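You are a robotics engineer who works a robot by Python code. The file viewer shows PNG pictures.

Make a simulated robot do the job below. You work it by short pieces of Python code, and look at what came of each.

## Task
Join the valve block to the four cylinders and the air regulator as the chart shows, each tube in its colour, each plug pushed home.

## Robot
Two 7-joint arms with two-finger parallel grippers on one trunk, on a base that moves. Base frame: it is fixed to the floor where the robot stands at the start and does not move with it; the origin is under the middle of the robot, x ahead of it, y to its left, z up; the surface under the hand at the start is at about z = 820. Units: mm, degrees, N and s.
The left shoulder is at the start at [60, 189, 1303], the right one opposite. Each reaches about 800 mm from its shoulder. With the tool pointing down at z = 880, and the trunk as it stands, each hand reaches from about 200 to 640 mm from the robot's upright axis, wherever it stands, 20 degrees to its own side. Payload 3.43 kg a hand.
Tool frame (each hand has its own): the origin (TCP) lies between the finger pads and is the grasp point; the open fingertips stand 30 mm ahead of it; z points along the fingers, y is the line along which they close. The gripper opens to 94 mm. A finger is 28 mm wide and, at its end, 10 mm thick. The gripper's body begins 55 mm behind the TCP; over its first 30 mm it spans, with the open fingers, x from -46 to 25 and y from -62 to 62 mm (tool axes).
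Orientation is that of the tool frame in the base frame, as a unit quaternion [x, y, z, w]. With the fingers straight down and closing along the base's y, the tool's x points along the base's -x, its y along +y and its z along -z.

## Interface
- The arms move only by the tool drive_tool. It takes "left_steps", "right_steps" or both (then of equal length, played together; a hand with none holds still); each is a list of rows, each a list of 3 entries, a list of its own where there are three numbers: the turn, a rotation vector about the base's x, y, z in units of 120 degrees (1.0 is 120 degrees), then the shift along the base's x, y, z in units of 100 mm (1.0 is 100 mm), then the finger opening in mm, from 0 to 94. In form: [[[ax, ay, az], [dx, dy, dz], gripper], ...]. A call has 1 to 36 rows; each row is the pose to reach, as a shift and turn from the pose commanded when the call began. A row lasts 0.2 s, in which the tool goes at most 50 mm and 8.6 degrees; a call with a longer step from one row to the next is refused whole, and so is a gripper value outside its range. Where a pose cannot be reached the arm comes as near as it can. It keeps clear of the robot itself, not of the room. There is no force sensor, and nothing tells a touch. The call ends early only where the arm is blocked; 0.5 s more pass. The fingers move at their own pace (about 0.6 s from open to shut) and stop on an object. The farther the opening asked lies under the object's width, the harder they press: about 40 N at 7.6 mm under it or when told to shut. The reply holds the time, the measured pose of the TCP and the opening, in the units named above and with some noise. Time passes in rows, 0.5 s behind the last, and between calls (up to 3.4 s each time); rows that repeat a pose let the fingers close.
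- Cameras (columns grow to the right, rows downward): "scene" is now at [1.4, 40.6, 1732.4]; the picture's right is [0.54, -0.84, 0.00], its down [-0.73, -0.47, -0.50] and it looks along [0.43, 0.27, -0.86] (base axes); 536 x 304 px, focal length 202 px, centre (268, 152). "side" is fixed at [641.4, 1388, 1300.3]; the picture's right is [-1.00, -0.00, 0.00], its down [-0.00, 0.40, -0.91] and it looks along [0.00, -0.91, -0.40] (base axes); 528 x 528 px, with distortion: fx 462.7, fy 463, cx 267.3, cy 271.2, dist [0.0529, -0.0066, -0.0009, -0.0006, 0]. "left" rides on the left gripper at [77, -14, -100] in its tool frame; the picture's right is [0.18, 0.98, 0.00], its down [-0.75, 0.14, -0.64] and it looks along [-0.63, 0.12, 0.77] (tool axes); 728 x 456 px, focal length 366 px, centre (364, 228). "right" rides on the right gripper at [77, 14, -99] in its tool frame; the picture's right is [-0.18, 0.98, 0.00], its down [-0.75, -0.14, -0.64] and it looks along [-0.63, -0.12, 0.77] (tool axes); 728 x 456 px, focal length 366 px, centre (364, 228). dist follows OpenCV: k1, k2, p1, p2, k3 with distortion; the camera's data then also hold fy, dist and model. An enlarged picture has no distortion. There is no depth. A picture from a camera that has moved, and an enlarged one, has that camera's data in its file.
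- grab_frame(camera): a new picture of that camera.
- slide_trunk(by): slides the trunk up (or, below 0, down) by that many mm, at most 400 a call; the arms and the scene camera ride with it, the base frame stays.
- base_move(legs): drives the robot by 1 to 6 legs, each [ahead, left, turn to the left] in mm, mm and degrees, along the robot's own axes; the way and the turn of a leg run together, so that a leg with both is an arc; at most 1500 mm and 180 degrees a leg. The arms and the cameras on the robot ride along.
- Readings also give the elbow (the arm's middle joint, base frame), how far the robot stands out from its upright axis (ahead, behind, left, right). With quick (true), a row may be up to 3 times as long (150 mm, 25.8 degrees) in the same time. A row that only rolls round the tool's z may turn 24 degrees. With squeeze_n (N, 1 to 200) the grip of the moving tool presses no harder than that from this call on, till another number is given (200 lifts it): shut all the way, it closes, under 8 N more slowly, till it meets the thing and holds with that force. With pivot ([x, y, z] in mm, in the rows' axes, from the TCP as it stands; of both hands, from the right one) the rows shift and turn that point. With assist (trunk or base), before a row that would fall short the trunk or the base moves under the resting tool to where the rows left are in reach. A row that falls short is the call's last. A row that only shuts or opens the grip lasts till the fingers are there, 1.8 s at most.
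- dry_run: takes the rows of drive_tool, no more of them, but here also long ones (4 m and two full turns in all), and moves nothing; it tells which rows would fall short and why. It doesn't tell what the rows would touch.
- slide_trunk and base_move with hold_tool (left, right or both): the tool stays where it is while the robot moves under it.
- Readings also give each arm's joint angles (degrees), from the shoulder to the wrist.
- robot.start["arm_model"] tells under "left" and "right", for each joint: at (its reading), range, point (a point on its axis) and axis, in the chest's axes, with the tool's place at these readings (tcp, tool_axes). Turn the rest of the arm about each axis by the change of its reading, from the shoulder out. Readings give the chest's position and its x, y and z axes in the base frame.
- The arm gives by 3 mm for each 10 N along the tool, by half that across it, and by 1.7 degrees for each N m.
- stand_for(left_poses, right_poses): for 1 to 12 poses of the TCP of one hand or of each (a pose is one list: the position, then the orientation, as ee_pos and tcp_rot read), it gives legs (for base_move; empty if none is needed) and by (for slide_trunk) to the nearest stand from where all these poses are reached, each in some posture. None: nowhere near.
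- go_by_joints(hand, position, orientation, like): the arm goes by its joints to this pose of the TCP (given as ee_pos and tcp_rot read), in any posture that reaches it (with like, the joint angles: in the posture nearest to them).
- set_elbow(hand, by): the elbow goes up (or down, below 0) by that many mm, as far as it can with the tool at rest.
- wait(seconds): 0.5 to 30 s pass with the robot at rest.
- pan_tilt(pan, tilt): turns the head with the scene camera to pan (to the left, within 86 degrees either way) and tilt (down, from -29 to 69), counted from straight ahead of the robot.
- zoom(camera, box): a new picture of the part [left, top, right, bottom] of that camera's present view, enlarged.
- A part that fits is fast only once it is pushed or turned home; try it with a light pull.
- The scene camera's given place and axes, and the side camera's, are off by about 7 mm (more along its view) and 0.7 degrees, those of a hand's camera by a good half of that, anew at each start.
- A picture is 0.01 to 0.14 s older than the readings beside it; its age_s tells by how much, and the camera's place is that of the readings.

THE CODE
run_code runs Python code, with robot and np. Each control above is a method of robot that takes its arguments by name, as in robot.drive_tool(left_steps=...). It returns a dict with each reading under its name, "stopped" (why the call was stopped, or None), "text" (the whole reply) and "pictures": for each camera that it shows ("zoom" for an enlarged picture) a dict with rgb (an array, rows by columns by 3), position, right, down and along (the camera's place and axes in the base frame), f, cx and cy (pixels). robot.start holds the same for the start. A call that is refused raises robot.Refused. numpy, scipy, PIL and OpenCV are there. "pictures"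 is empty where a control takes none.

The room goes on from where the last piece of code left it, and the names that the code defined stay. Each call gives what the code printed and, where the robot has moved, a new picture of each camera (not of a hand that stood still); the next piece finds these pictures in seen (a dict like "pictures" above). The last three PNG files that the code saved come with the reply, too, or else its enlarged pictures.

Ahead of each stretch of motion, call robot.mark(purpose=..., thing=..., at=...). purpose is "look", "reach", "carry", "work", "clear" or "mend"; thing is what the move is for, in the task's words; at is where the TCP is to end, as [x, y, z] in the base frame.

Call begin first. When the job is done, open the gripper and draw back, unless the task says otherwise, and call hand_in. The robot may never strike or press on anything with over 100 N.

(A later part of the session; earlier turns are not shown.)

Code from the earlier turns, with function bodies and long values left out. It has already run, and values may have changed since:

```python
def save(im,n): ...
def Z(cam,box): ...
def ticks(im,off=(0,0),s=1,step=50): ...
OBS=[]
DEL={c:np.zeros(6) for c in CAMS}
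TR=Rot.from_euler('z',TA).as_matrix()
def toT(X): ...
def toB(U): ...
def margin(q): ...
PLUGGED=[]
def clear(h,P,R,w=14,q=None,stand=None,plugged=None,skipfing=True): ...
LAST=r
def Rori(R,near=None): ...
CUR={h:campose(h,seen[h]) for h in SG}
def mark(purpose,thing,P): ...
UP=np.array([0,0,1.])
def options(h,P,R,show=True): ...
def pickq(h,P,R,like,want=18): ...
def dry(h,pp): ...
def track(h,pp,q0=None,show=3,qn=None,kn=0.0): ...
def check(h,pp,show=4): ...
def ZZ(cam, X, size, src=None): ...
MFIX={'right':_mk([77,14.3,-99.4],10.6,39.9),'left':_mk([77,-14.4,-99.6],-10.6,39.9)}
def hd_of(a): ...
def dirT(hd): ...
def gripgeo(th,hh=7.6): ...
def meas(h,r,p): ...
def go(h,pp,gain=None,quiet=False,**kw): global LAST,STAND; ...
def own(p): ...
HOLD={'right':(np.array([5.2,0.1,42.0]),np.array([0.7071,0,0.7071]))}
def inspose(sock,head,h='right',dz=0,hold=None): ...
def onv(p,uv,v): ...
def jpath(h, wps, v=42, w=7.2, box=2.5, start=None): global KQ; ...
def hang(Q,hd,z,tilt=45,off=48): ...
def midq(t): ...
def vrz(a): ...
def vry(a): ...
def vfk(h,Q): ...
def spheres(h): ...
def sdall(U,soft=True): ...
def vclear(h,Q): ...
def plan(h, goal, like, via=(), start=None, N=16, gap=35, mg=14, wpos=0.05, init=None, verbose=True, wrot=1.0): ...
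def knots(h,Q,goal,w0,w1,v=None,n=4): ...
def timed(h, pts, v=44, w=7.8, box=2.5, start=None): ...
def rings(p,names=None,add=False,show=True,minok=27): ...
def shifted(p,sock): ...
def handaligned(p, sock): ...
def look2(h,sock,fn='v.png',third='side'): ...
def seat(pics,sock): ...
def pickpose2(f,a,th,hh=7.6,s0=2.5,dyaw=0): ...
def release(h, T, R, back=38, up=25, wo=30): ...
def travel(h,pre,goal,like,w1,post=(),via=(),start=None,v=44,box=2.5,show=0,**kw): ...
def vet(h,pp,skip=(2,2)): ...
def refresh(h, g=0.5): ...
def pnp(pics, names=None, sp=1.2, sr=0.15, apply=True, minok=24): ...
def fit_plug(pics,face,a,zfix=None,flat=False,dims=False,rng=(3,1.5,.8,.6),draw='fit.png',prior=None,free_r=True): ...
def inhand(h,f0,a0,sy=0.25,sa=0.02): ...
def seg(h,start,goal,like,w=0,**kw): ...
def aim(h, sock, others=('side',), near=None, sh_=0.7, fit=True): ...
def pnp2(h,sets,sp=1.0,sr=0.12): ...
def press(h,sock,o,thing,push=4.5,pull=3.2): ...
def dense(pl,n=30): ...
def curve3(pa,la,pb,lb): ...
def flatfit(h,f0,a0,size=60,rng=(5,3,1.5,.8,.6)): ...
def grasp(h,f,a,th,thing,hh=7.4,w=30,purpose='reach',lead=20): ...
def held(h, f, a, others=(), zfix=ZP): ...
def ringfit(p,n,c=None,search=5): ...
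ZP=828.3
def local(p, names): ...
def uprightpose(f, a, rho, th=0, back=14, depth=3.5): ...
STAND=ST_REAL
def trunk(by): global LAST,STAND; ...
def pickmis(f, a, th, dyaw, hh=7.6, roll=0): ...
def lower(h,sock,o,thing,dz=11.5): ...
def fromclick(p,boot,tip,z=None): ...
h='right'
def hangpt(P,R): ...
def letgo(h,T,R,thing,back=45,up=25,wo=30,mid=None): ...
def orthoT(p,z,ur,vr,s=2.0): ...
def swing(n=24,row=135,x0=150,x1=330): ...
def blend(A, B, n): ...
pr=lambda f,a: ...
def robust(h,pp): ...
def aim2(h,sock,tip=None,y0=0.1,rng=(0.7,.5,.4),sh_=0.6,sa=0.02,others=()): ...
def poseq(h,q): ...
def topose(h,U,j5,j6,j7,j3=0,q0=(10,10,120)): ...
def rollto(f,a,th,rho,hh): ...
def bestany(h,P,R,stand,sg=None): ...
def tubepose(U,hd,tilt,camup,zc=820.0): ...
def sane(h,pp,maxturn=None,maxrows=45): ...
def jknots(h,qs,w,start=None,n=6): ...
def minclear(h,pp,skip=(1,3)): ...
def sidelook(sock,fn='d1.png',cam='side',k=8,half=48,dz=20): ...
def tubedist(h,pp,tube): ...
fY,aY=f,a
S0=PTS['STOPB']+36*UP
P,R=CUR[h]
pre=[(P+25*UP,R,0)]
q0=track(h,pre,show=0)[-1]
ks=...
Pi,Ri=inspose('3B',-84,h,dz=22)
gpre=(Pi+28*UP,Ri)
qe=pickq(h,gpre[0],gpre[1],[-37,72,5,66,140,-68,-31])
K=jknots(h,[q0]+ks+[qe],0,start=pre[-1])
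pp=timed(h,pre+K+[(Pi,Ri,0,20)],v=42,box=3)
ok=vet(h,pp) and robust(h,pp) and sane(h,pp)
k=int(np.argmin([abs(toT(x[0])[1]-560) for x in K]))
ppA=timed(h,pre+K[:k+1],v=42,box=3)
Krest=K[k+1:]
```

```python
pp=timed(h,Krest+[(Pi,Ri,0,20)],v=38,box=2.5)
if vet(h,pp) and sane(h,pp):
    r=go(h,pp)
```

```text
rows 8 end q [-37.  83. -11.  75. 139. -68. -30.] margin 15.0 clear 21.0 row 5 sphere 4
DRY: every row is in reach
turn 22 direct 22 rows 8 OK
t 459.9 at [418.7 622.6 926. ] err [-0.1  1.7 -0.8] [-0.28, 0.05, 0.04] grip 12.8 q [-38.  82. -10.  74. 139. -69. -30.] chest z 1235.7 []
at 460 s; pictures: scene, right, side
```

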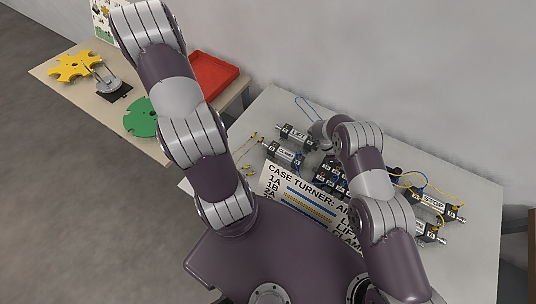

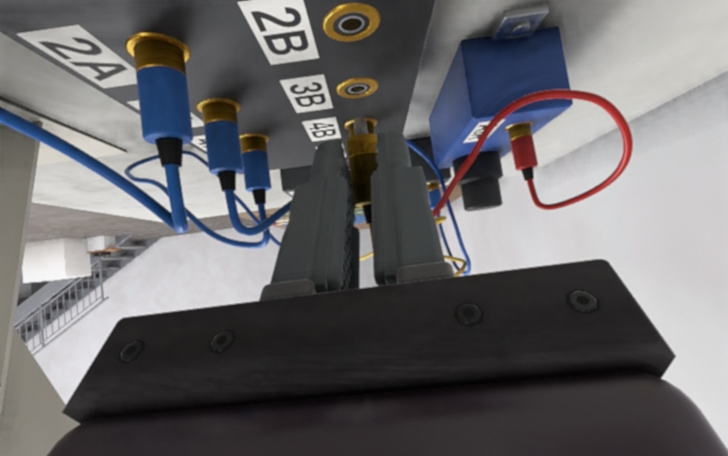

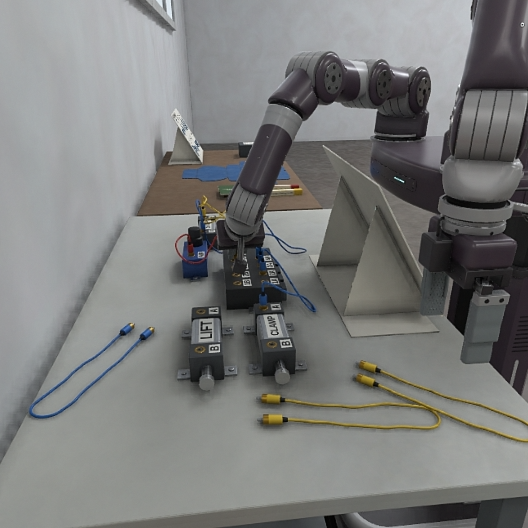

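```python
p=refresh(h); o,a_,o0=aim(h,'3B',others=()); sidelook('3B'); save(ZZ('side',toB((440,400,940)),300)['rgb'],'a.png')
```

```text
settled [0.3 0.3 0.2]
pnp ['3B'] shift [-0.59, -0.33, 0.71] turn [-0.01, 0.01, -0.0] res 0.1 scales [np.float64(1.018)]
pnp [('3B', 1.018), ('2B', 1.014)] shift [-0.64, -0.27, 0.74] turn [-0.01, 0.01, 0.03] res 0.9
prior [-0.68, 0.59, 22.36] axis [-0.001, -0.003, -1.0]
fit   [-0.77, 0.3, 22.55] axis [-0.001, -0.003, -1.0] [np.float64(-0.08)] (18, 0.86) in tool [7.22, 0.07, 40.73] [0.719, 0.0, 0.695]
marks [[404.0, 768.0], [396.0, 541.0], [389.0, 349.0], [379.0, 79.0], [369.0, -194.0]] per mm u [-20.6   1.1] v [1.1 8.2]
at 460 s; pictures: fit.png, d1.png, a.png
```

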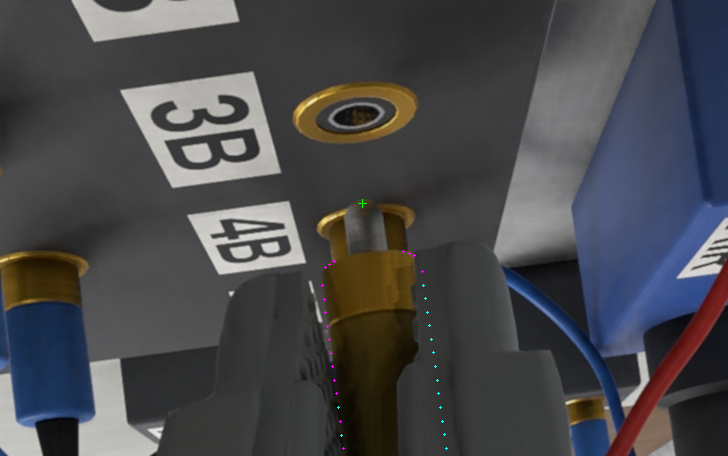

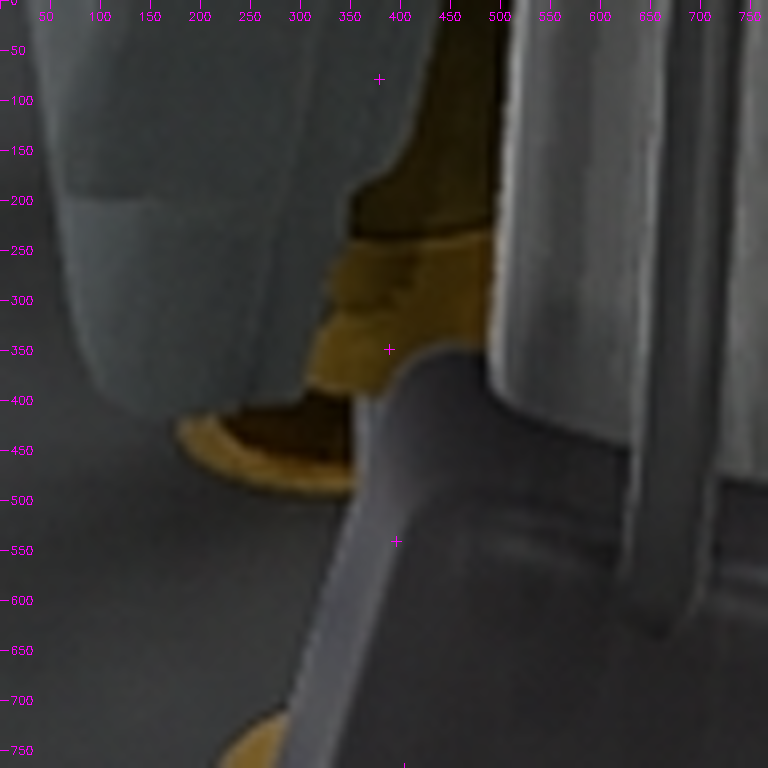

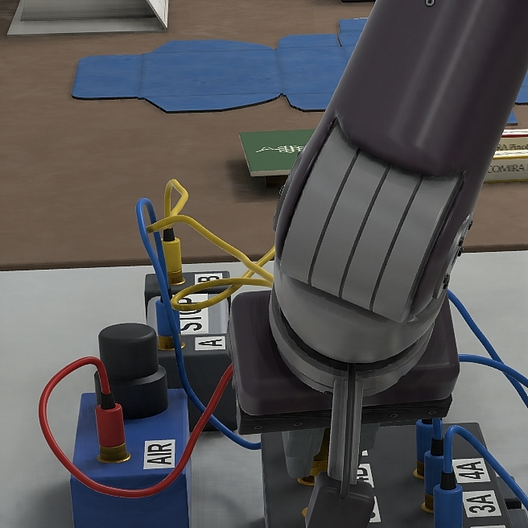

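```python
o=TR@np.array([-0.75,0.05,22.5])
T,Rr,okp=press(h,'3B',o,'yellow tube plug',pull=2.6); zh,zsd=look2(h,'3B',third='scene')
```

```text
t 461.5 at [418.8 622.3 899.7] err [0.4 0.9 3.5] [-0.7, -0.04, -0.18] grip 12.8 q [-38.  86. -10.  70. 139. -69. -30.] chest z 1236.2 []
pressed: hand is [ 0.4  0.9 -1. ] from the seat
t 462.2 at [418.8 622.3 906.8] err [ 1.2 -0.5 -3.1] [0.34, 0.13, 0.02] grip 12.8 q [-38.  85.  -9.  71. 139. -68. -30.] chest z 1235.3 []
at 462 s; pictures: scene, right, side, v.png
```

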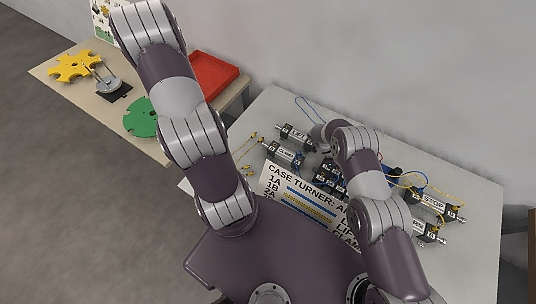

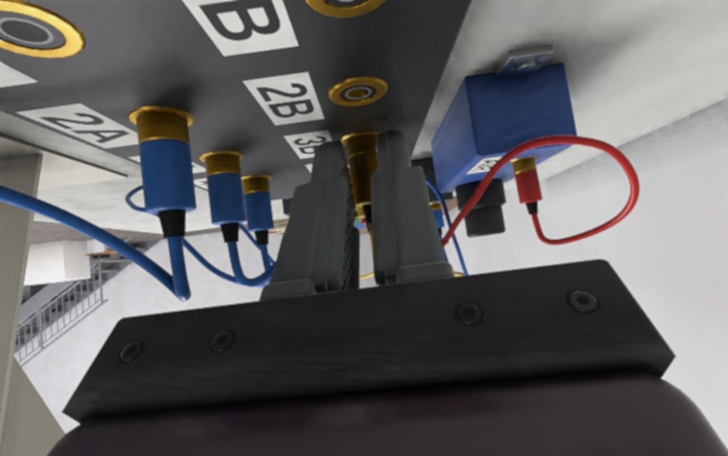

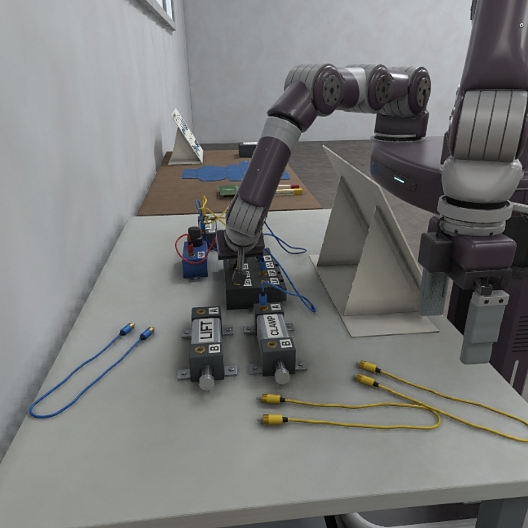

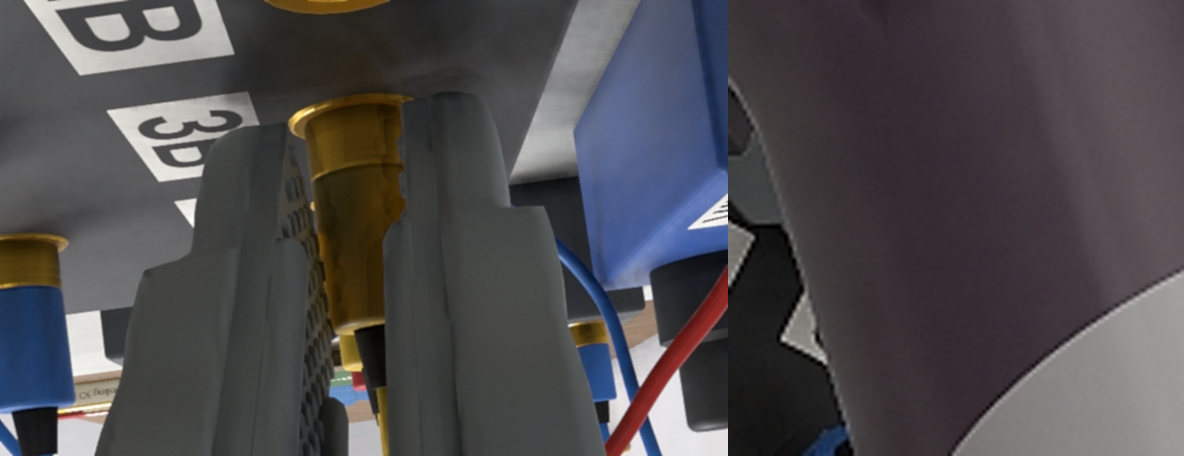

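```python
PLUGGED.append('3B')
hold0=pickpose2(fY,aY,44,7.9)[2]; hold0=(np.array([7.55,0,40.7]),hold0[1])
def table(hh,sock,extra,hds):
    global PLUGGED
    keep=list(PLUGGED); PLUGGED=keep+extra
    for hd in hds:
        Pi_,Ri_=inspose(sock,hd,hh,dz=0,hold=hold0); c=clear(hh,Pi_,Ri_,26); op=options(hh,Pi_,Ri_,show=False)
        s=[(k,round(margin(b)),clear(hh,Pi_,Ri_,26,b,STAND)['arm'][0]) for k,b in op.items()]
        c.pop('fing') if c['fing'][0]>=4 else None
        m=min(c.values())
        if s and m[0]>-5: print(hh,sock,hd,m,s)
    PLUGGED=keep
table('left','CLAMPB',[],range(-180,180,20))
table('left','2B',['CLAMPB'],range(-180,180,15))
table('left','LIFTB',['CLAMPB','2B'],range(-180,180,20))
table('left','1B',['CLAMPB','2B','LIFTB'],range(-180,180,15))
table('left','LIFTA',['CLAMPB','2B','LIFTB','1B'],range(-180,180,15))
table('left','1A',['CLAMPB','2B','LIFTB','1B','LIFTA'],range(-180,180,10))
table('right','LIFTA',['CLAMPB','2B','LIFTB','1B'],range(-180,180,15))
table('right','1A',['CLAMPB','2B','LIFTB','1B','LIFTA'],range(-180,180,10))
print(LAST['text'][-1500:])
```

```text
1, 1), 9, 37), ((1, -1, -1), 4, 45), ((-1, 1, 1), 51, 45), ((-1, 1, -1), 34, 45)]
left CLAMPB 80 (14, 'pCLAMPA') [((1, -1, 1), 7, 91), ((-1, 1, -1), 59, 100)]
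left CLAMPB 100 (16, 'pCLAMPA') [((1, -1, 1), 3, 145), ((-1, 1, -1), 41, 141)]
left CLAMPB 120 (30, 'pCLAMPA') [((-1, 1, -1), 24, 119)]
left CLAMPB 140 (41, 'lift') [((-1, 1, -1), 11, 94)]
left CLAMPB 160 (41, 'lift') [((-1, 1, -1), 1, 51)]
left 2B -135 (42, 'lift') [((-1, -1, 1), 20, 70)]
left 2B -120 (41, 'lift') [((-1, -1, 1), 29, 105)]
left 2B -105 (41, 'pCLAMPA') [((1, 1, -1), 0, 120), ((-1, -1, 1), 43, 130)]
left 2B -90 (1, 'pCLAMPA') [((1, 1, -1), 8, 126), ((-1, -1, 1), 59, 144)]
left 2B -75 (1, 'pCLAMPA') [((1, 1, -1), 13, 104), ((-1, -1, 1), 58, 123)]
left 2B -60 (25, 'pCLAMPA') [((1, 1, -1), 15, 68), ((-1, -1, 1), 55, 88), ((-1, -1, -1), 33, 88)]
left 2B -45 (31, 'p2A') [((1, 1, -1), 6, 40), ((-1, -1, 1), 41, 53), ((-1, -1, -1), 52, 53)]
left 2B -30 (-3, 'p2A') [((-1, -1, 1), 33, 25), ((-1, -1, -1), 51, 25)]
left 2B -15 (0, 'p2A') [((1, -1, 1), 1, -2), ((-1, 1, 1), 50, 8), ((-1, 1, -1), 36, 8)]
left 2B 0 (7, 'chart') [((1, -1, 1), 10, -6), ((-1, 1, 1), 48, 2), ((-1, 1, -1), 49, 2)]
left 2B 15 (0, 'p2A') [((1, -1, 1), 16, -2), ((-1, 1, -1), 59, 8)]
left 2B 30 (-3, 'p2A') [((1, -1, 1), 10, 21), ((-1, 1, -1), 58, 21)]
left 2B 45 (-3, 'p3B') [((1, -1, 1), 5, 42), ((-1, 1, -1), 51, 39)]
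left 2B 60 (-4, 'p3B') [((-1, 1, -1), 37, 61)]
left 2B 90 (10, 'pP') [((-1, 1, -1), 16, 15)]
left LIFTB -80 (69, 'liftrod') [((-1, -1, 1), 30, 110)]
left LIFTB -60 (48, 'pCLAMPB') [((1, 1, -1), 3, 150), ((-1, -1, 1), 48, 150)]
left LIFTB -40 (23, 'pCLAMPB') [((1, 1, -1), 13, 166), ((-1, -1, 1), 57, 166)]
left LIFTB -20 (27, 'pCLAMPB') [((1, 1, -1), 20, 109), ((-1, -1, 1), 58, 135)]
left LIFTB 0 (23, 'pCLAMPB') [((1, 1, -1), 6, 68), ((-1, -1, 1), 54, 97), ((-1, -1, -1), 35, 97)]
left LIFTB 20 (27, 'pCLAMPB') [((1, -1, 1), 5, 61), ((-1, 1, 1), 36, 90), ((-1, 1, -1), 54, 90)]
left LIFTB 40 (2, 'pCLAMPA') [((1, -1, 1), 19, 89), ((-1, 1, -1), 60, 116)]
left LIFTB 60 (21, 'pCLAMPA') [((1, -1, 1), 13, 131), ((-1, 1, -1), 59, 141)]
left LIFTB 80 (41, 'lift') [((1, -1, 1), 4, 119), ((-1, 1, -1), 49, 125)]
left LIFTB 100 (41, 'lift') [((-1, 1, -1), 31, 88)]
left 1B -135 (41, 'lift') [((-1, -1, 1), 17, 75)]
left 1B -120 (38, 'pCLAMPA') [((-1, -1, 1), 27, 101)]
left 1B -105 (25, 'pCLAMPA') [((-1, -1, 1), 39, 131)]
left 1B -90 (25, 'pCLAMPA') [((1, 1, -1), 7, 130), ((-1, -1, 1), 54, 145)]
left 1B -75 (17, 'pCLAMPA') [((1, 1, -1), 11, 115), ((-1, -1, 1), 59, 123)]
left 1B -60 (19, 'pCLAMPA') [((1, 1, -1), 14, 72), ((-1, -1, 1), 54, 88), ((-1, -1, -1), 40, 88)]
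left 1B -45 (27, 'pCLAMPA') [((1, 1, -1), 7, 43), ((-1, -1, 1), 37, 53), ((-1, -1, -1), 49, 53)]
left 1B -30 (28, 'pCLAMPA') [((-1, -1, 1), 26, 26), ((-1, -1, -1), 49, 26)]
left 1B -15 (14, 'chart') [((-1, 1, 1), 47, 9), ((-1, 1, -1), 24, 9)]
left 1B 0 (7, 'chart') [((1, -1, 1), 4, -5), ((-1, 1, 1), 51, 3), ((-1, 1, -1), 33, 3)]
left 1B 15 (14, 'chart') [((1, -1, 1), 13, 0), ((-1, 1, 1), 45, 9), ((-1, 1, -1), 53, 9)]
left 1B 30 (1, 'p2B') [((1, -1, 1), 12, 16), ((-1, 1, -1), 60, 26)]
left 1B 45 (-3, 'p2B') [((1, -1, 1), 8, 49), ((-1, 1, -1), 58, 44)]
left 1B 60 (-4, 'p2B') [((1, -1, 1), 1, 71), ((-1, 1, -1), 42, 68)]
left 1B 90 (2, 'pP') [((-1, 1, -1), 19, 72)]
left LIFTA -105 (16, 'pLIFTB') [((-1, -1, 1), 24, 61)]
left LIFTA -90 (12, 'pLIFTB') [((-1, -1, 1), 34, 106)]
left LIFTA -75 (26, 'pLIFTB') [((1, 1, -1), 3, 130), ((-1, -1, 1), 49, 132)]
left LIFTA -60 (1, 'pCLAMPB') [((1, 1, -1), 11, 144), ((-1, -1, 1), 58, 151)]
left LIFTA -45 (2, 'pCLAMPB') [((1, 1, -1), 17, 97), ((-1, -1, 1), 60, 128)]
left LIFTA -30 (22, 'pCLAMPA') [((1, 1, -1), 15, 79), ((-1, -1, 1), 57, 103)]
left LIFTA -15 (25, 'pCLAMPA') [((1, 1, -1), 4, 60), ((-1, -1, 1), 56, 85), ((-1, -1, -1), 43, 85)]
left LIFTA 0 (23, 'pCLAMPA') [((-1, 1, 1), 45, 79), ((-1, 1, -1), 54, 79)]
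left LIFTA 15 (29, 'pCLAMPA') [((1, -1, 1), 11, 61), ((-1, 1, 1), 26, 85), ((-1, 1, -1), 57, 85)]
left LIFTA 30 (22, 'pCLAMPA') [((1, -1, 1), 20, 75), ((-1, 1, -1), 56, 97)]
left LIFTA 45 (5, 'p1B') [((1, -1, 1), 13, 106), ((-1, 1, -1), 56, 109)]
left LIFTA 60 (1, 'p1B') [((1, -1, 1), 7, 131), ((-1, 1, -1), 55, 124)]
left LIFTA 75 (17, 'p2B') [((-1, 1, -1), 39, 109)]
left LIFTA 90 (35, 'p1B') [((-1, 1, -1), 27, 74)]
left 1A -170 (1, 'p1B') [((-1, -1, 1), 1, 41)]
left 1A -160 (-1, 'p1B') [((-1, -1, 1), 6, 86)]
left 1A -150 (-3, 'p1B') [((-1, -1, 1), 11, 95)]
left 1A -140 (2, 'pLIFTA') [((-1, -1, 1), 17, 114)]
left 1A -130 (12, 'pLIFTA') [((-1, -1, 1), 24, 123)]
left 1A -120 (24, 'pCLAMPA') [((-1, -1, 1), 31, 138)]
left 1A -110 (25, 'pCLAMPA') [((1, 1, -1), 3, 136), ((-1, -1, 1), 41, 148)]
left 1A -100 (24, 'pCLAMPA') [((1, 1, -1), 5, 133), ((-1, -1, 1), 52, 133)]
left 1A -90 (25, 'pCLAMPA') [((1, 1, -1), 7, 104), ((-1, -1, 1), 57, 111)]
left 1A -80 (27, 'pCLAMPA') [((1, 1, -1), 9, 72), ((-1, -1, 1), 56, 84), ((-1, -1, -1), 43, 84)]
left 1A -70 (22, 'pCLAMPA') [((1, 1, 1), 4, 56), ((1, 1, -1), 9, 48), ((-1, -1, 1), 37, 56), ((-1, -1, -1), 50, 56)]
left 1A -60 (20, 'pCLAMPA') [((1, 1, 1), 3, 29), ((1, 1, -1), 4, 23), ((-1, -1, 1), 22, 29), ((-1, -1, -1), 47, 29)]
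left 1A -50 (9, 'chart') [((1, 1, 1), 1, 4), ((-1, -1, 1), 11, 4), ((-1, -1, -1), 45, 4)]
left 1A 60 (-4, 'p2A') [((1, -1, 1), 3, 24), ((-1, 1, -1), 43, 23)]
left 1A 80 (-1, 'p2A') [((-1, 1, -1), 26, 65)]
left 1A 90 (10, 'p4A') [((-1, 1, -1), 18, 82)]
left 1A 100 (-2, 'p2A') [((-1, 1, -1), 12, 89)]
left 1A 120 (-4, 'p2A') [((-1, 1, -1), 2, 21)]
right LIFTA -30 (8, 'pCLAMPB') [((-1, 1, -1), 33, 28)]
right LIFTA -15 (29, 'pCLAMPA') [((1, -1, 1), 13, 55), ((-1, 1, -1), 45, 47)]
right LIFTA 0 (23, 'pCLAMPA') [((1, -1, 1), 23, 43), ((-1, 1, -1), 54, 52)]
right LIFTA 15 (25, 'pCLAMPA') [((1, -1, 1), 33, 48), ((-1, 1, -1), 58, 64)]
right LIFTA 30 (22, 'pCLAMPA') [((1, -1, 1), 16, 49), ((-1, 1, -1), 59, 81)]
right LIFTA 45 (17, 'p1B') [((1, 1, -1), 24, 78), ((-1, -1, 1), 59, 105)]
right LIFTA 60 (2, 'p2B') [((1, 1, -1), 30, 88), ((-1, -1, 1), 59, 125)]
right LIFTA 75 (2, 'p2B') [((1, 1, -1), 20, 118), ((-1, -1, 1), 52, 118)]
right LIFTA 90 (33, 'p2B') [((1, 1, -1), 9, 84), ((-1, -1, 1), 40, 91)]
right LIFTA 105 (46, 'p1B') [((-1, -1, 1), 24, 33)]
right 1A -110 (28, 'pCLAMPA') [((-1, 1, -1), 4, -27)]
right 1A -100 (23, 'pCLAMPA') [((-1, 1, -1), 8, 5)]
right 1A -90 (25, 'pCLAMPA') [((-1, 1, -1), 13, 59)]
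right 1A -80 (27, 'pCLAMPA') [((-1, 1, -1), 19, 51)]
right 1A -70 (22, 'pCLAMPA') [((-1, 1, -1), 26, 34)]
right 1A -60 (20, 'pCLAMPA') [((-1, 1, -1), 33, 18)]
right 1A -50 (9, 'chart') [((1, -1, 1), 2, -1), ((-1, 1, -1), 43, -3)]
right 1A 60 (-4, 'p2A') [((1, 1, 1), 1, 29), ((1, 1, -1), 3, 24), ((-1, -1, 1), 26, 29), ((-1, -1, -1), 50, 29)]
right 1A 80 (-1, 'p2A') [((1, 1, -1), 12, 68), ((-1, -1, 1), 55, 84), ((-1, -1, -1), 41, 84)]
right 1A 90 (10, 'p4A') [((1, 1, -1), 9, 101), ((-1, -1, 1), 58, 112)]
right 1A 100 (-2, 'p2A') [((1, 1, -1), 7, 133), ((-1, -1, 1), 59, 129)]
right 1A 120 (-4, 'p2A') [((-1, -1, 1), 38, 135)]
right 1A 140 (-1, 'p2A') [((-1, -1, 1), 22, 108)]
right 1A 150 (-3, 'p1B') [((-1, -1, 1), 15, 90)]
right 1A 160 (-1, 'p1B') [((-1, -1, 1), 10, 53)]
right 1A 170 (1, 'p1B') [((-1, -1, 1), 6, 28)]
time_s: 462.2
left_ee_pos: [427.1, 913.4, 1037.2]
left_tcp_rot: [-0.06, 0.998, -0.001, -0.002]
left_gripper_width: 94.3
left_joint angles: [59.0, 26.7, 16.3, 110.7, -0.1, 26.3, -58.9]
left_elbow: [359.8, 770.8, 1467.7]
right_ee_pos: [712.7, 418.4, 903.8]
right_tcp_rot: [0.575, 0.72, -0.244, 0.303]
right_gripper_width: 12.8
right_joint angles: [-37.6, 84.9, -9.3, 71.3, 138.9, -67.7, -30.2]
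right_elbow: [551.7, 437.9, 1256.7]
right joints allow a turn about the tool's z of: [200.0, -140.0]
trunk travel left (down, up): [-809.0, 181.0]
robot x, y, heading: [239.9, 394.0, 6.9]
stands out: [517.0, 257.0, 558.0, 278.0]
chest position: [242.5, 394.7, 1235.3]
chest axes: [[0.993, 0.1183, -0.0022], [-0.1183, 0.993, -0.0022], [0.0019, 0.0025, 1.0]]
head pan, tilt: [32.6, 59.6]
at 462 s; pictures: none, as the robot has not moved
```

```python
rows,Bk=release(h,T-0.7*UP,Rr,back=45,up=14,wo=28)
qb=track(h,rows+[Bk],show=0)[-1]; print(qb.round(),toT(Bk[0]))
k1=topose(h,(425,640,1050),130,-52,-31,j3=-5,q0=(-35,50,100))[1]
k2=topose(h,(400,470,1110),112,-36,-31,j3=0,q0=(-20,30,110))[1]
k3=topose(h,(330,230,1100),100,-28,-31,j3=3,q0=(20,30,110))[1]
K=jknots(h,[qb,k1,k2,k3],28,start=Bk)
pp=rows+timed(h,[Bk+(26,)]+K,v=44,box=2.2,start=rows[-1])
ok=vet(h,pp) and robust(h,pp) and sane(h,pp); check(h,pp,2); print(ok)
```

```text
[-41.  82. -11.  71. 142. -74. -33.] [415.4 654.6 949.3]
[ 425.  640. 1050.] [ 20. -32. 108.] [-39.  52.  -5.  98. 130. -52. -31.]
[ 400.  470. 1110.] [ 21. -28. 108.] [-17.  28.   0. 124. 112. -36. -31.]
[ 330.  230. 1100.] [  6. -33.  82.] [ 23.  26.   3. 126. 100. -28. -31.]
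rows 19 end q [ 23.  30.  -5. 130.  99. -28. -30.] margin 15.0 clear -11.0 row 2 sphere 0
DRY: every row is in reach
[([99.0, -28.0, -30.0], 1.36, 8), ([108.0, -29.0, -41.0], 1.37, 8), ([122.0, -33.0, -57.0], 1.42, 7)]
turn 53 direct 20 rows 19 OK
0 [419. 622. 904.] [  5. -46.  96.] [-38.  85.  -9.  71. 139. -68. -30.] ('fing', (0, 'p3B'))
2 [418. 626. 909.] [  5. -46.  96.] [-38.  85. -10.  71. 139. -69. -30.] ('fing', (6, 'p3B'))
4 [418. 650. 948.] [  6. -45.  97.] [-40.  80. -11.  73. 141. -71. -32.] ('fing', (28, 'p2A'))
6 [ 426.  650. 1018.] [ 16. -36. 103.] [-40.  63. -10.  91. 135. -59. -31.] ('fing', (80, 'p3B'))
8 [ 418.  600. 1078.] [ 22. -29. 110.] [-35.  45.  -9. 112. 124. -46. -31.] ('fing', (132, 'p3B'))
10 [ 404.  518. 1105.] [ 22. -28. 110.] [-25.  34.  -7. 124. 116. -39. -30.] ('body', (135, 'chart'))
12 [ 399.  432. 1108.] [ 19. -29. 105.] [-11.  31.  -6. 129. 109. -34. -30.] ('body', (136, 'chart'))
14 [ 385.  346. 1105.] [ 15. -31.  97.] [  3.  30.  -6. 130. 104. -31. -30.] ('body', (132, 'chart'))
16 [ 351.  266. 1102.] [  9. -32.  87.] [ 16.  30.  -5. 131. 100. -29. -30.] ('body', (143, 'chart'))
18 [ 330.  230. 1100.] [  6. -33.  82.] [ 23.  30.  -5. 130.  99. -28. -30.] ('cam', (151, 'chart'))
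rows 19 min margin 15 worst (0, 0, ('fing', (0, 'p3B')))
True
at 462 s; pictures: scene, side
```

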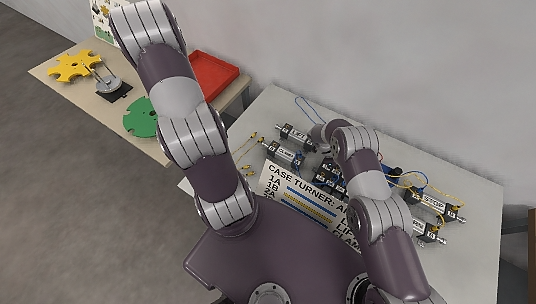

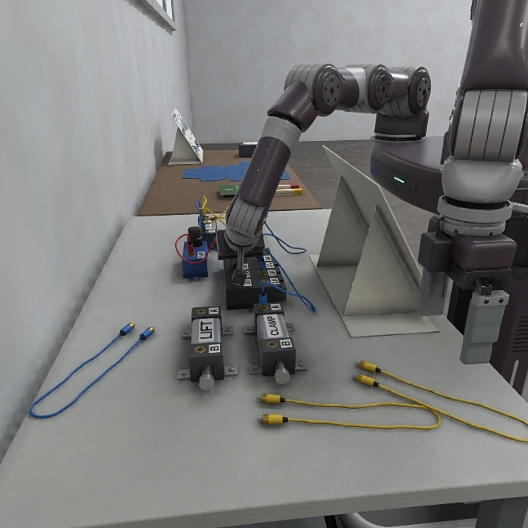

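```python
r=letgo(h,T,Rr,'yellow tube plug in 3B',back=45,up=20,wo=28)
```

```text
DRY: every row is in reach
t 464.0 at [415.4 654.6 955.2] err [-0.2 -0.1 -0.3] [-0.03, -0.01, -0.05] grip 27.6 q [-41.  80. -11.  71. 142. -74. -32.] chest z 1236.1 []
at 464 s; pictures: scene, right, side
```

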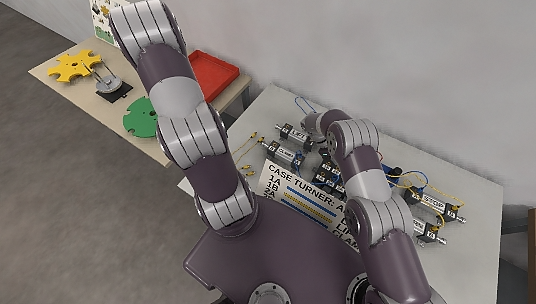

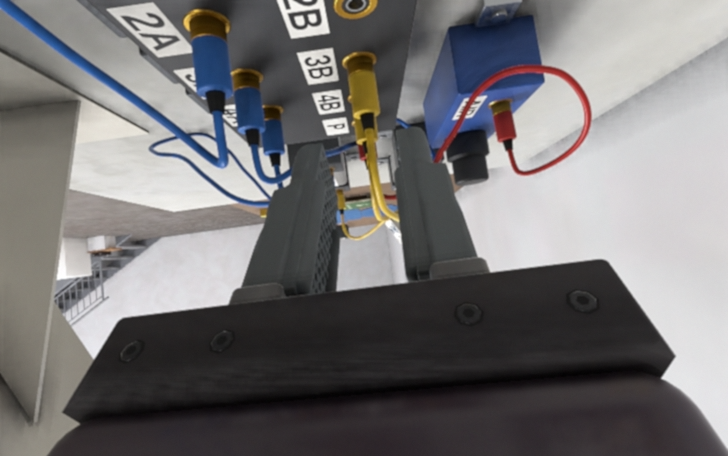

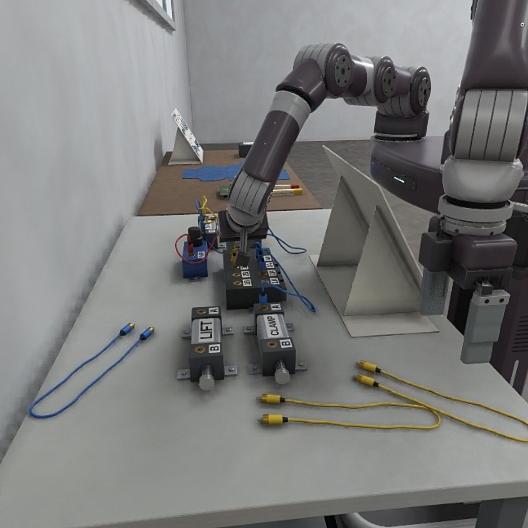

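```python
qb=np.array(LAST[h+'_joint angles'],float)
K=jknots(h,[qb,k1,k2,k3],28)
pp=timed(h,K,v=44,box=2.2)
if vet(h,pp) and robust(h,pp) and sane(h,pp):
    mark('clear','yellow tube plug in 3B',pp[-1][0]); r=go(h,pp)
    save(ZZ('side',toB((440,450,900)),380)['rgb'],'a.png'); save(ZZ('scene',toB((420,620,870)),520)['rgb'],'b.png')
```

```text
rows 15 end q [ 23.  30.  -5. 130.  99. -28. -30.] margin 15.0 clear 54.0 row 2 sphere 0
DRY: every row is in reach
[([99.0, -28.0, -30.0], 1.36, 8), ([107.0, -29.0, -39.0], 1.37, 8), ([120.0, -32.0, -54.0], 1.41, 7)]
turn 53 direct 20 rows 15 OK
t 467.5 at [ 332.3  230.9 1101.2] err [4.2 0.7 0.8] [0.05, 0.28, -0.02] grip 27.6 q [ 22.  27.   0. 126. 102. -28. -33.] chest z 1235.8 []
at 467 s; pictures: scene, right, side, a.png, b.png
```

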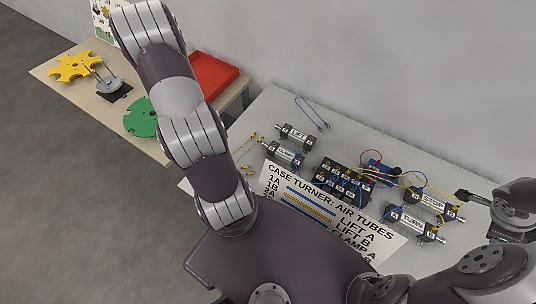

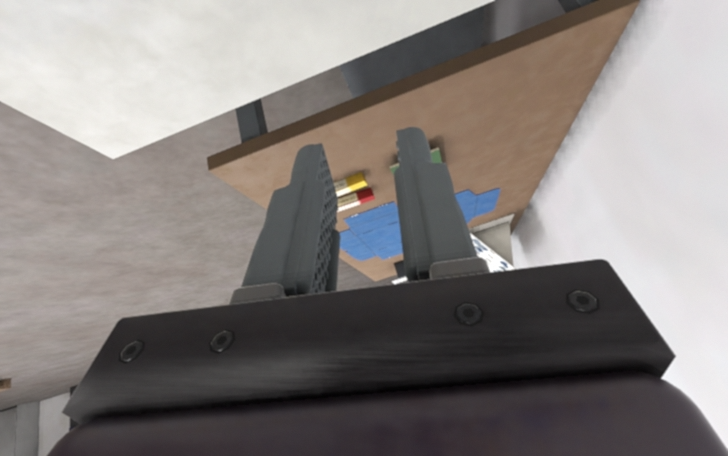

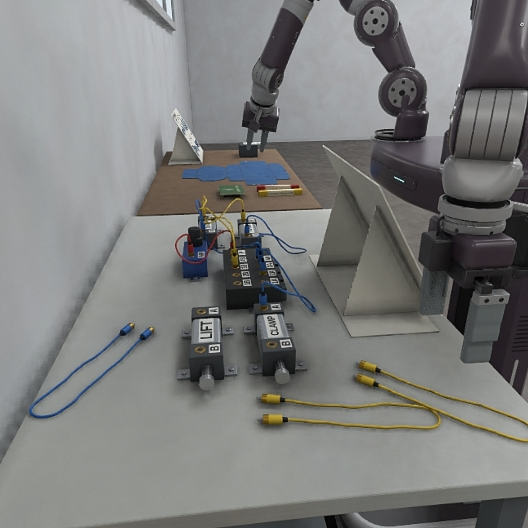

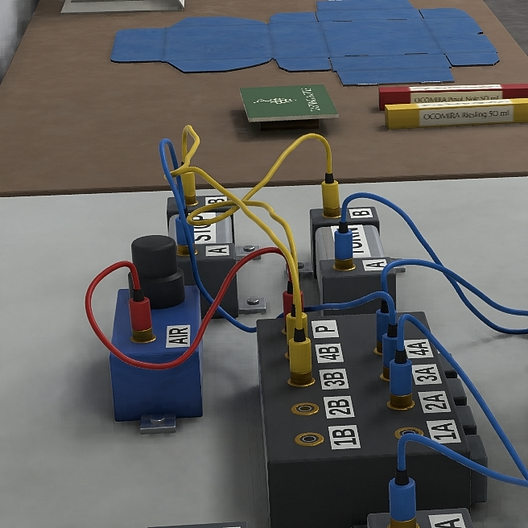

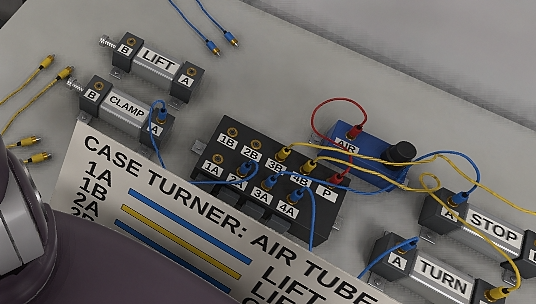

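```python
h='left'
pl=dict(robot.grab_frame(camera='left')['pictures']['left']); pl['cam']='left'; save(ticks(pl['rgb']),'a.png')
zs=dict(Z('side',[240,300,528,528])); zs['cam']='side'; save(ticks(zs['rgb']),'b.png')
zx=dict(Z('side',[400,380,470,450])); save(zx['rgb'],'c.png')
print(DEL,MFIX,CUR['left'],toT(CUR['left'][0]),Rori(CUR['left'][1]))
```

```text
{'scene': array([-0. , -0. ,  0. , -2.4,  5.3,  8. ]), 'side': array([-0. ,  0. ,  0. ,  1.3, -2.3,  2.6]), 'left': array([ 0. ,  0. , -0. , -1.2, -1.5, -0.6]), 'right': array([-0. , -0. , -0. , -0.3,  2. , -1.3])} {'right': (array([ 77. ,  14.3, -99.4]), array([[-0.2, -0.8, -0.6],
       [ 1. , -0.1, -0.1],
       [ 0. , -0.6,  0.8]])), 'left': (array([ 77. , -14.4, -99.6]), array([[ 0.2, -0.8, -0.6],
       [ 1. ,  0.1,  0.1],
       [ 0. , -0.6,  0.8]]))} (array([ 425.2,  912.9, 1037.4]), array([[-1. , -0.1, -0. ],
       [-0.1,  1. , -0. ],
       [ 0. , -0. , -1. ]])) [ 191.7 1146.4 1037.4] [  -0.1   -0.  -179.8]
at 467 s; pictures: a.png, b.png, c.png
```

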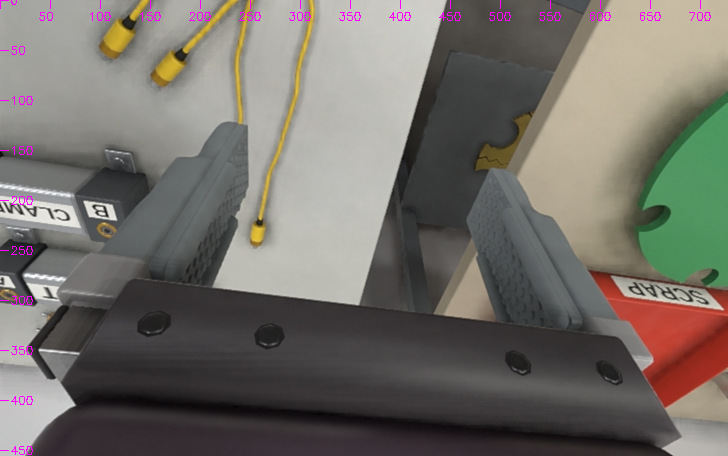

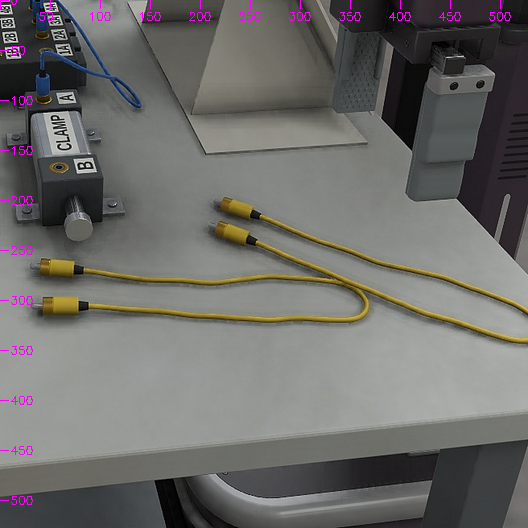

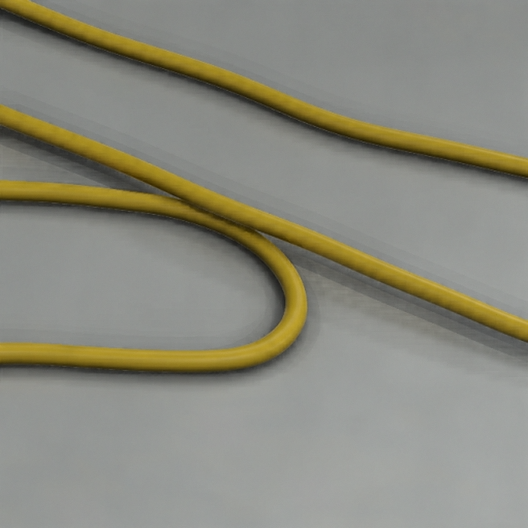

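```python
pc=dict(robot.grab_frame(camera='scene')['pictures']['scene']); pc['cam']='scene'
im=orthoT(zs,823,(0,560),(760,1220),s=1.6); save(im,'a.png')
PL={}
for n,b_,t_ in [('Y3b',(263,218),(213,203)),('Y3a',(258,242),(208,226)),('Y2b',(86,270),(29,266)),('Y2a',(91,306),(31,305))]:
    f0,a0=fromclick(zs,b_,t_); pics=[ZZ('side',f0-14*a0,60)]
    f,a,b,qq=fit_plug(pics,f0,a0,zfix=ZP,flat=True,rng=(3,1.5,.8,.6),draw=None); PL[n]=(f,a); print(n,toT(f),round(hd_of(a),1),b,qq)
    Pp,Rp,hold=pickpose2(f,a,44,7.9); print('  ',toT(Pp),clear(h,Pp,Rp,24)); options(h,Pp,Rp)
for hd in (-100,-80,-60,-40,-20,0,20,40,60,80,100,120):
    Pi,Ri=inspose('CLAMPB',hd,h,hold=hold0); print('CLAMPB',hd,min(list(clear(h,Pi,Ri,26).values())[1:])); options(h,Pi,Ri)
```

```text
click length 47.5 [196.  973.6 828.3] -36.2
Y3b [225.6 947.7 828.3] -39.6 [np.float64(-0.24)] (40, 0.41)
   [199.6 969.2 852.1] {'fing': (69, 'chart'), 'body': (41, 'table'), 'cam': (104, 'chart'), 'wrist': (83, 'table')}
   (1, 1, 1) [69. 26. 94. 58. 69. 45.  3.] psi 178 m 1 (41, 'table')
   (1, 1, -1) [ 69.  57.  41. 100.  90.  41. -26.] psi 198 m 14 (41, 'table')
   (-1, -1, 1) [ 69.  73.  13. 119. -83. -41. 144.] psi 204 m 28 (41, 'table')
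click length 45.8 [ 212.  1006.4  828.3] -36.7
Y3a [241.  982.8 828.3] -40.7 [np.float64(-0.27)] (40, 0.45)
   [ 215.4 1004.8  852.1] {'fing': (85, 'clamp2foot'), 'body': (41, 'table'), 'cam': (140, 'chart'), 'wrist': (83, 'table')}
   (1, 1, 1) [69. 38. 74. 66. 69. 45.  3.] psi 178 m 10 (41, 'table')
   (1, 1, -1) [ 69.  77.   2. 117.  88.  41. -23.] psi 196 m 14 (41, 'table')
   (-1, -1, 1) [ 69.  77.   2. 117. -92. -41. 157.] psi 196 m 15 (41, 'table')
   (-1, -1, -1) [  69.   30.   92.   48. -118.  -48. -167.] psi 170 m 3 (41, 'table')
click length 47.9 [ 366.2 1024.6  828.3] -13.1
Y2b [ 403.3 1015.6  828.3] -14.3 [np.float64(-0.19)] (40, 0.29)
   [ 370.6 1024.   852.1] {'fing': (2, 'clamprod'), 'body': (41, 'clamp'), 'cam': (122, 'clamprod'), 'wrist': (83, 'table')}
   (1, 1, 1) [ 44.  38.  79.  51. 109.  39.  16.] psi 168 m 16 (1, 'clamprod')
   (1, 1, -1) [ 44.  57.  38.  86. 123.  45.  -2.] psi 182 m 10 (1, 'clamprod')
   (-1, -1, 1) [ 44.  77.   1. 110. -52. -49. 171.] psi 188 m 1 (1, 'clamprod')
   (-1, -1, -1) [  44.   37.   84.   46.  -73.  -38. -161.] psi 166 m 11 (1, 'clamprod')
click length 47.3 [ 368.9 1067.4  828.3] -8.4
Y2a [ 406.7 1062.3  828.3] -6.9 [np.float64(-0.18)] (40, 0.35)
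   [ 373.2 1066.4  852.1] {'fing': (43, 'clamprod'), 'body': (41, 'table'), 'cam': (136, 'clamprod'), 'wrist': (83, 'table')}
   (1, 1, 1) [ 47.  41.  75.  50. 111.  37.  19.] psi 166 m 18 (41, 'table')
   (1, 1, -1) [ 47.  66.  22.  94. 127.  45.  -2.] psi 182 m 10 (41, 'table')
   (-1, -1, -1) [  47.   40.   80.   45.  -71.  -37. -158.] psi 164 m 14 (41, 'table')
CLAMPB -100 (70, 'clamprod')
   (-1, -1, 1) [  33.   72.   13.   65. -146.  -69.   23.] psi 150 m 18 (4, 'clamp')
CLAMPB -80 (69, 'clamprod')
   (-1, -1, 1) [  37.   64.   20.   76. -131.  -57.   21.] psi 160 m 33 (4, 'clamp')
CLAMPB -60 (69, 'clamprod')
   (1, 1, -1) [  40.   51.   38.   79.   69.   49. -164.] psi 168 m 6 (4, 'clamp')
   (-1, -1, 1) [  40.   55.   30.   85. -109.  -49.   13.] psi 170 m 55 (4, 'clamp')
CLAMPB -40 (67, 'clamp')
   (1, 1, 1) [ 40.  66.   4. 115. 105.  47. 172.] psi 186 m 0 (4, 'clamp')
   (1, 1, -1) [  40.   26.   80.   60.   86.   45. -160.] psi 166 m 10 (4, 'clamp')
   (-1, -1, 1) [ 40.  44.  46.  88. -82. -46.   3.] psi 178 m 49 (4, 'clamp')
   (-1, -1, -1) [ 40.  52.  30.  99. -79. -46.  -3.] psi 182 m 48 (4, 'clamp')
CLAMPB -20 (67, 'clamp')
   (1, 1, 1) [ 36.  44.  44. 101. 131.  52. 169.] psi 190 m 3 (4, 'clamp')
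   (1, 1, -1) [  36.   16.   91.   65.  117.   42. -170.] psi 172 m 2 (4, 'clamp')
   (-1, -1, 1) [ 36.  24.  77.  77. -58. -45.   2.] psi 178 m 18 (4, 'clamp')
   (-1, -1, -1) [ 36.  44.  44. 101. -49. -52. -11.] psi 190 m 46 (4, 'clamp')
CLAMPB 0 (30, 'chart')
   (-1, -1, 1) [ 25.  11.  94.  73. -26. -44.   1.] psi 178 m 1 (4, 'clamp')
   (-1, -1, -1) [ 25.  40.  52. 104. -20. -61.  -8.] psi 196 m 43 (4, 'clamp')
CLAMPB 20 (-13, 'chart')
   (-1, 1, 1) [  9.  41.  51. 106.   9. -64.   4.] psi 198 m 41 (-28, 'chart')
CLAMPB 40 (4, 'chart')
   (1, -1, -1) [  -4.   37.   57.   97. -141.   54. -171.] psi 190 m 1 (-1, 'chart')
   (-1, 1, 1) [ -4.  40.  51. 101.  38. -55.  10.] psi 192 m 44 (-1, 'chart')
   (-1, 1, -1) [ -4.  18.  86.  74.  46. -45.  -2.] psi 178 m 9 (-1, 'chart')
CLAMPB 60 (30, 'pCLAMPA')
   (1, -1, 1) [-11.  21.  86.  61. -97.  43. 163.] psi 168 m 9 (4, 'clamp')
   (1, -1, -1) [ -11.   62.   13.  115. -117.   50. -168.] psi 190 m 4 (4, 'clamp')
   (-1, 1, 1) [-11.  46.  42.  96.  68. -47.   5.] psi 184 m 51 (4, 'clamp')
   (-1, 1, -1) [-11.  35.  61.  82.  73. -45.  -3.] psi 178 m 34 (4, 'clamp')
CLAMPB 80 (14, 'pCLAMPA')
   (1, -1, 1) [-13.  41.  55.  72. -76.  48. 164.] psi 168 m 7 (4, 'clamp')
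   (-1, 1, -1) [-13.  52.  34.  88.  98. -47.  -8.] psi 174 m 59 (4, 'clamp')
CLAMPB 100 (16, 'pCLAMPA')
   (1, -1, 1) [-11.  66.  12.  88. -58.  52. 163.] psi 166 m 3 (4, 'clamp')
   (-1, 1, -1) [-11.  60.  25.  80. 123. -53. -19.] psi 164 m 41 (4, 'clamp')
CLAMPB 120 (30, 'pCLAMPA')
   (-1, 1, -1) [ -7.  77.  -2.  81. 140. -63. -21.] psi 156 m 24 (4, 'clamp')
at 467 s; pictures: a.png
```

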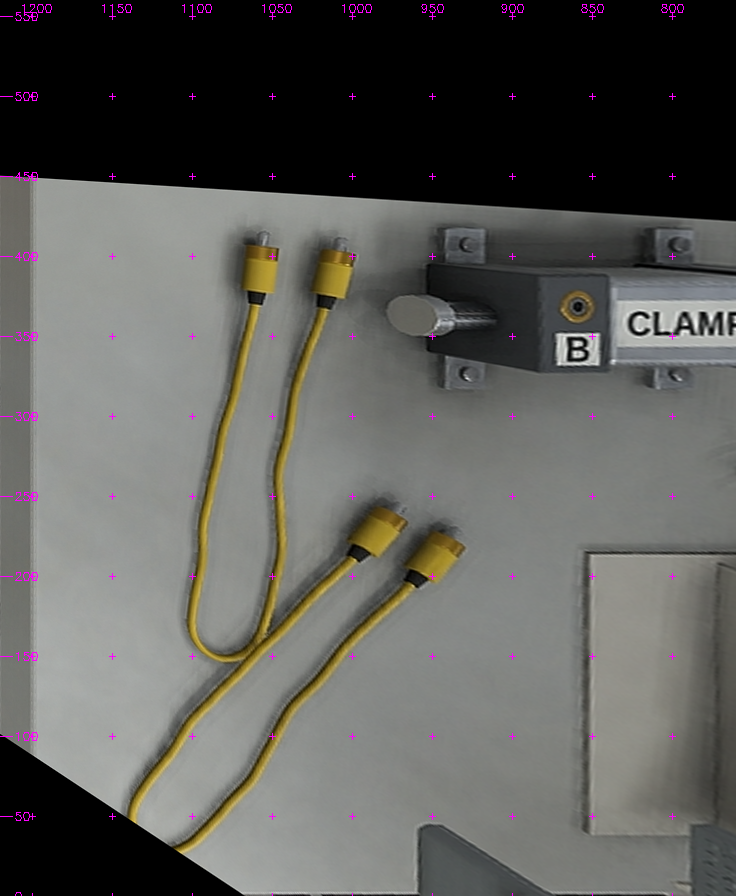

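```python
h='left'
p=robot.grab_frame(camera=h)['pictures'][h]; Pm,Rm=meas(h,LAST,p); print((Pm-CUR[h][0])@TR); CUR[h]=(Pm,Rm)
zl0=[dict(Z('left',b),cam='left') for b in ([40,170,220,283],[60,0,240,113],[170,170,350,283])]; CURL0=CUR[h]
print([ (o[0]['cam'],o[1]) for o in OBS if o[0]['cam']=='left'])
fY,aY=PL['Y3a']; Pp,Rp,hold=pickpose2(fY,aY,44,7.9); goal=(Pp+34*UP,Rp)
pp=travel(h,[],goal,[69,70,8,117,88,41,-23],28)
ok=vet(h,pp) and robust(h,pp) and sane(h,pp); check(h,pp,3); print(ok)
```

```text
[ 0.1  0.2 -0.5]
[('left', 'LIFTA'), ('left', 'CLAMPA'), ('left', 'CLAMPB')]
plan cost 200 end q [ 69.  55.  29. 106.  82.  41. -15.] margin 14.0 clear 42.0
rows 21 end q [ 69.  55.  31. 105.  81.  41. -15.] margin 14.0 clear 39.0 row 18 sphere 0
DRY: every row is in reach
[([81.0, 41.0, -15.0], 0.99, 5), ([80.0, 42.0, -13.0], 1.0, 5), ([71.0, 44.0, -1.0], 1.03, 4)]
turn 143 direct 142 rows 21 OK
0 [ 192. 1145. 1035.] [  -0.   -1. -178.] [ 59.  27.  16. 110.   1.  27. -58.] ('arm', (206, 'chest'))
3 [ 194. 1124. 1013.] [   2.   -8. -160.] [ 60.  31.  17. 109.  12.  29. -51.] ('arm', (190, 'chest'))
6 [ 198. 1100.  988.] [   6.  -16. -138.] [ 62.  35.  19. 108.  24.  32. -42.] ('arm', (176, 'chest'))
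9 [ 202. 1077.  964.] [  11.  -22. -116.] [ 63.  40.  21. 107.  37.  34. -35.] ('fing', (157, 'clamprod'))
12 [ 207. 1054.  940.] [ 18. -27. -94.] [ 65.  44.  23. 106.  50.  36. -28.] ('fing', (136, 'clamp'))
15 [ 211. 1032.  916.] [ 25. -29. -71.] [ 67.  49.  26. 106.  64.  38. -22.] ('body', (108, 'table'))
18 [ 215. 1010.  893.] [ 32. -29. -47.] [ 68.  53.  30. 105.  77.  41. -16.] ('body', (81, 'table'))
20 [ 215. 1005.  886.] [ 33. -29. -41.] [ 69.  55.  31. 105.  81.  41. -15.] ('body', (75, 'table'))
rows 21 min margin 14 worst (75, 20, ('body', (75, 'table')))
True
at 467 s; pictures: scene, side, 1180_zoom.png, 1181_zoom.png, 1182_zoom.png
```

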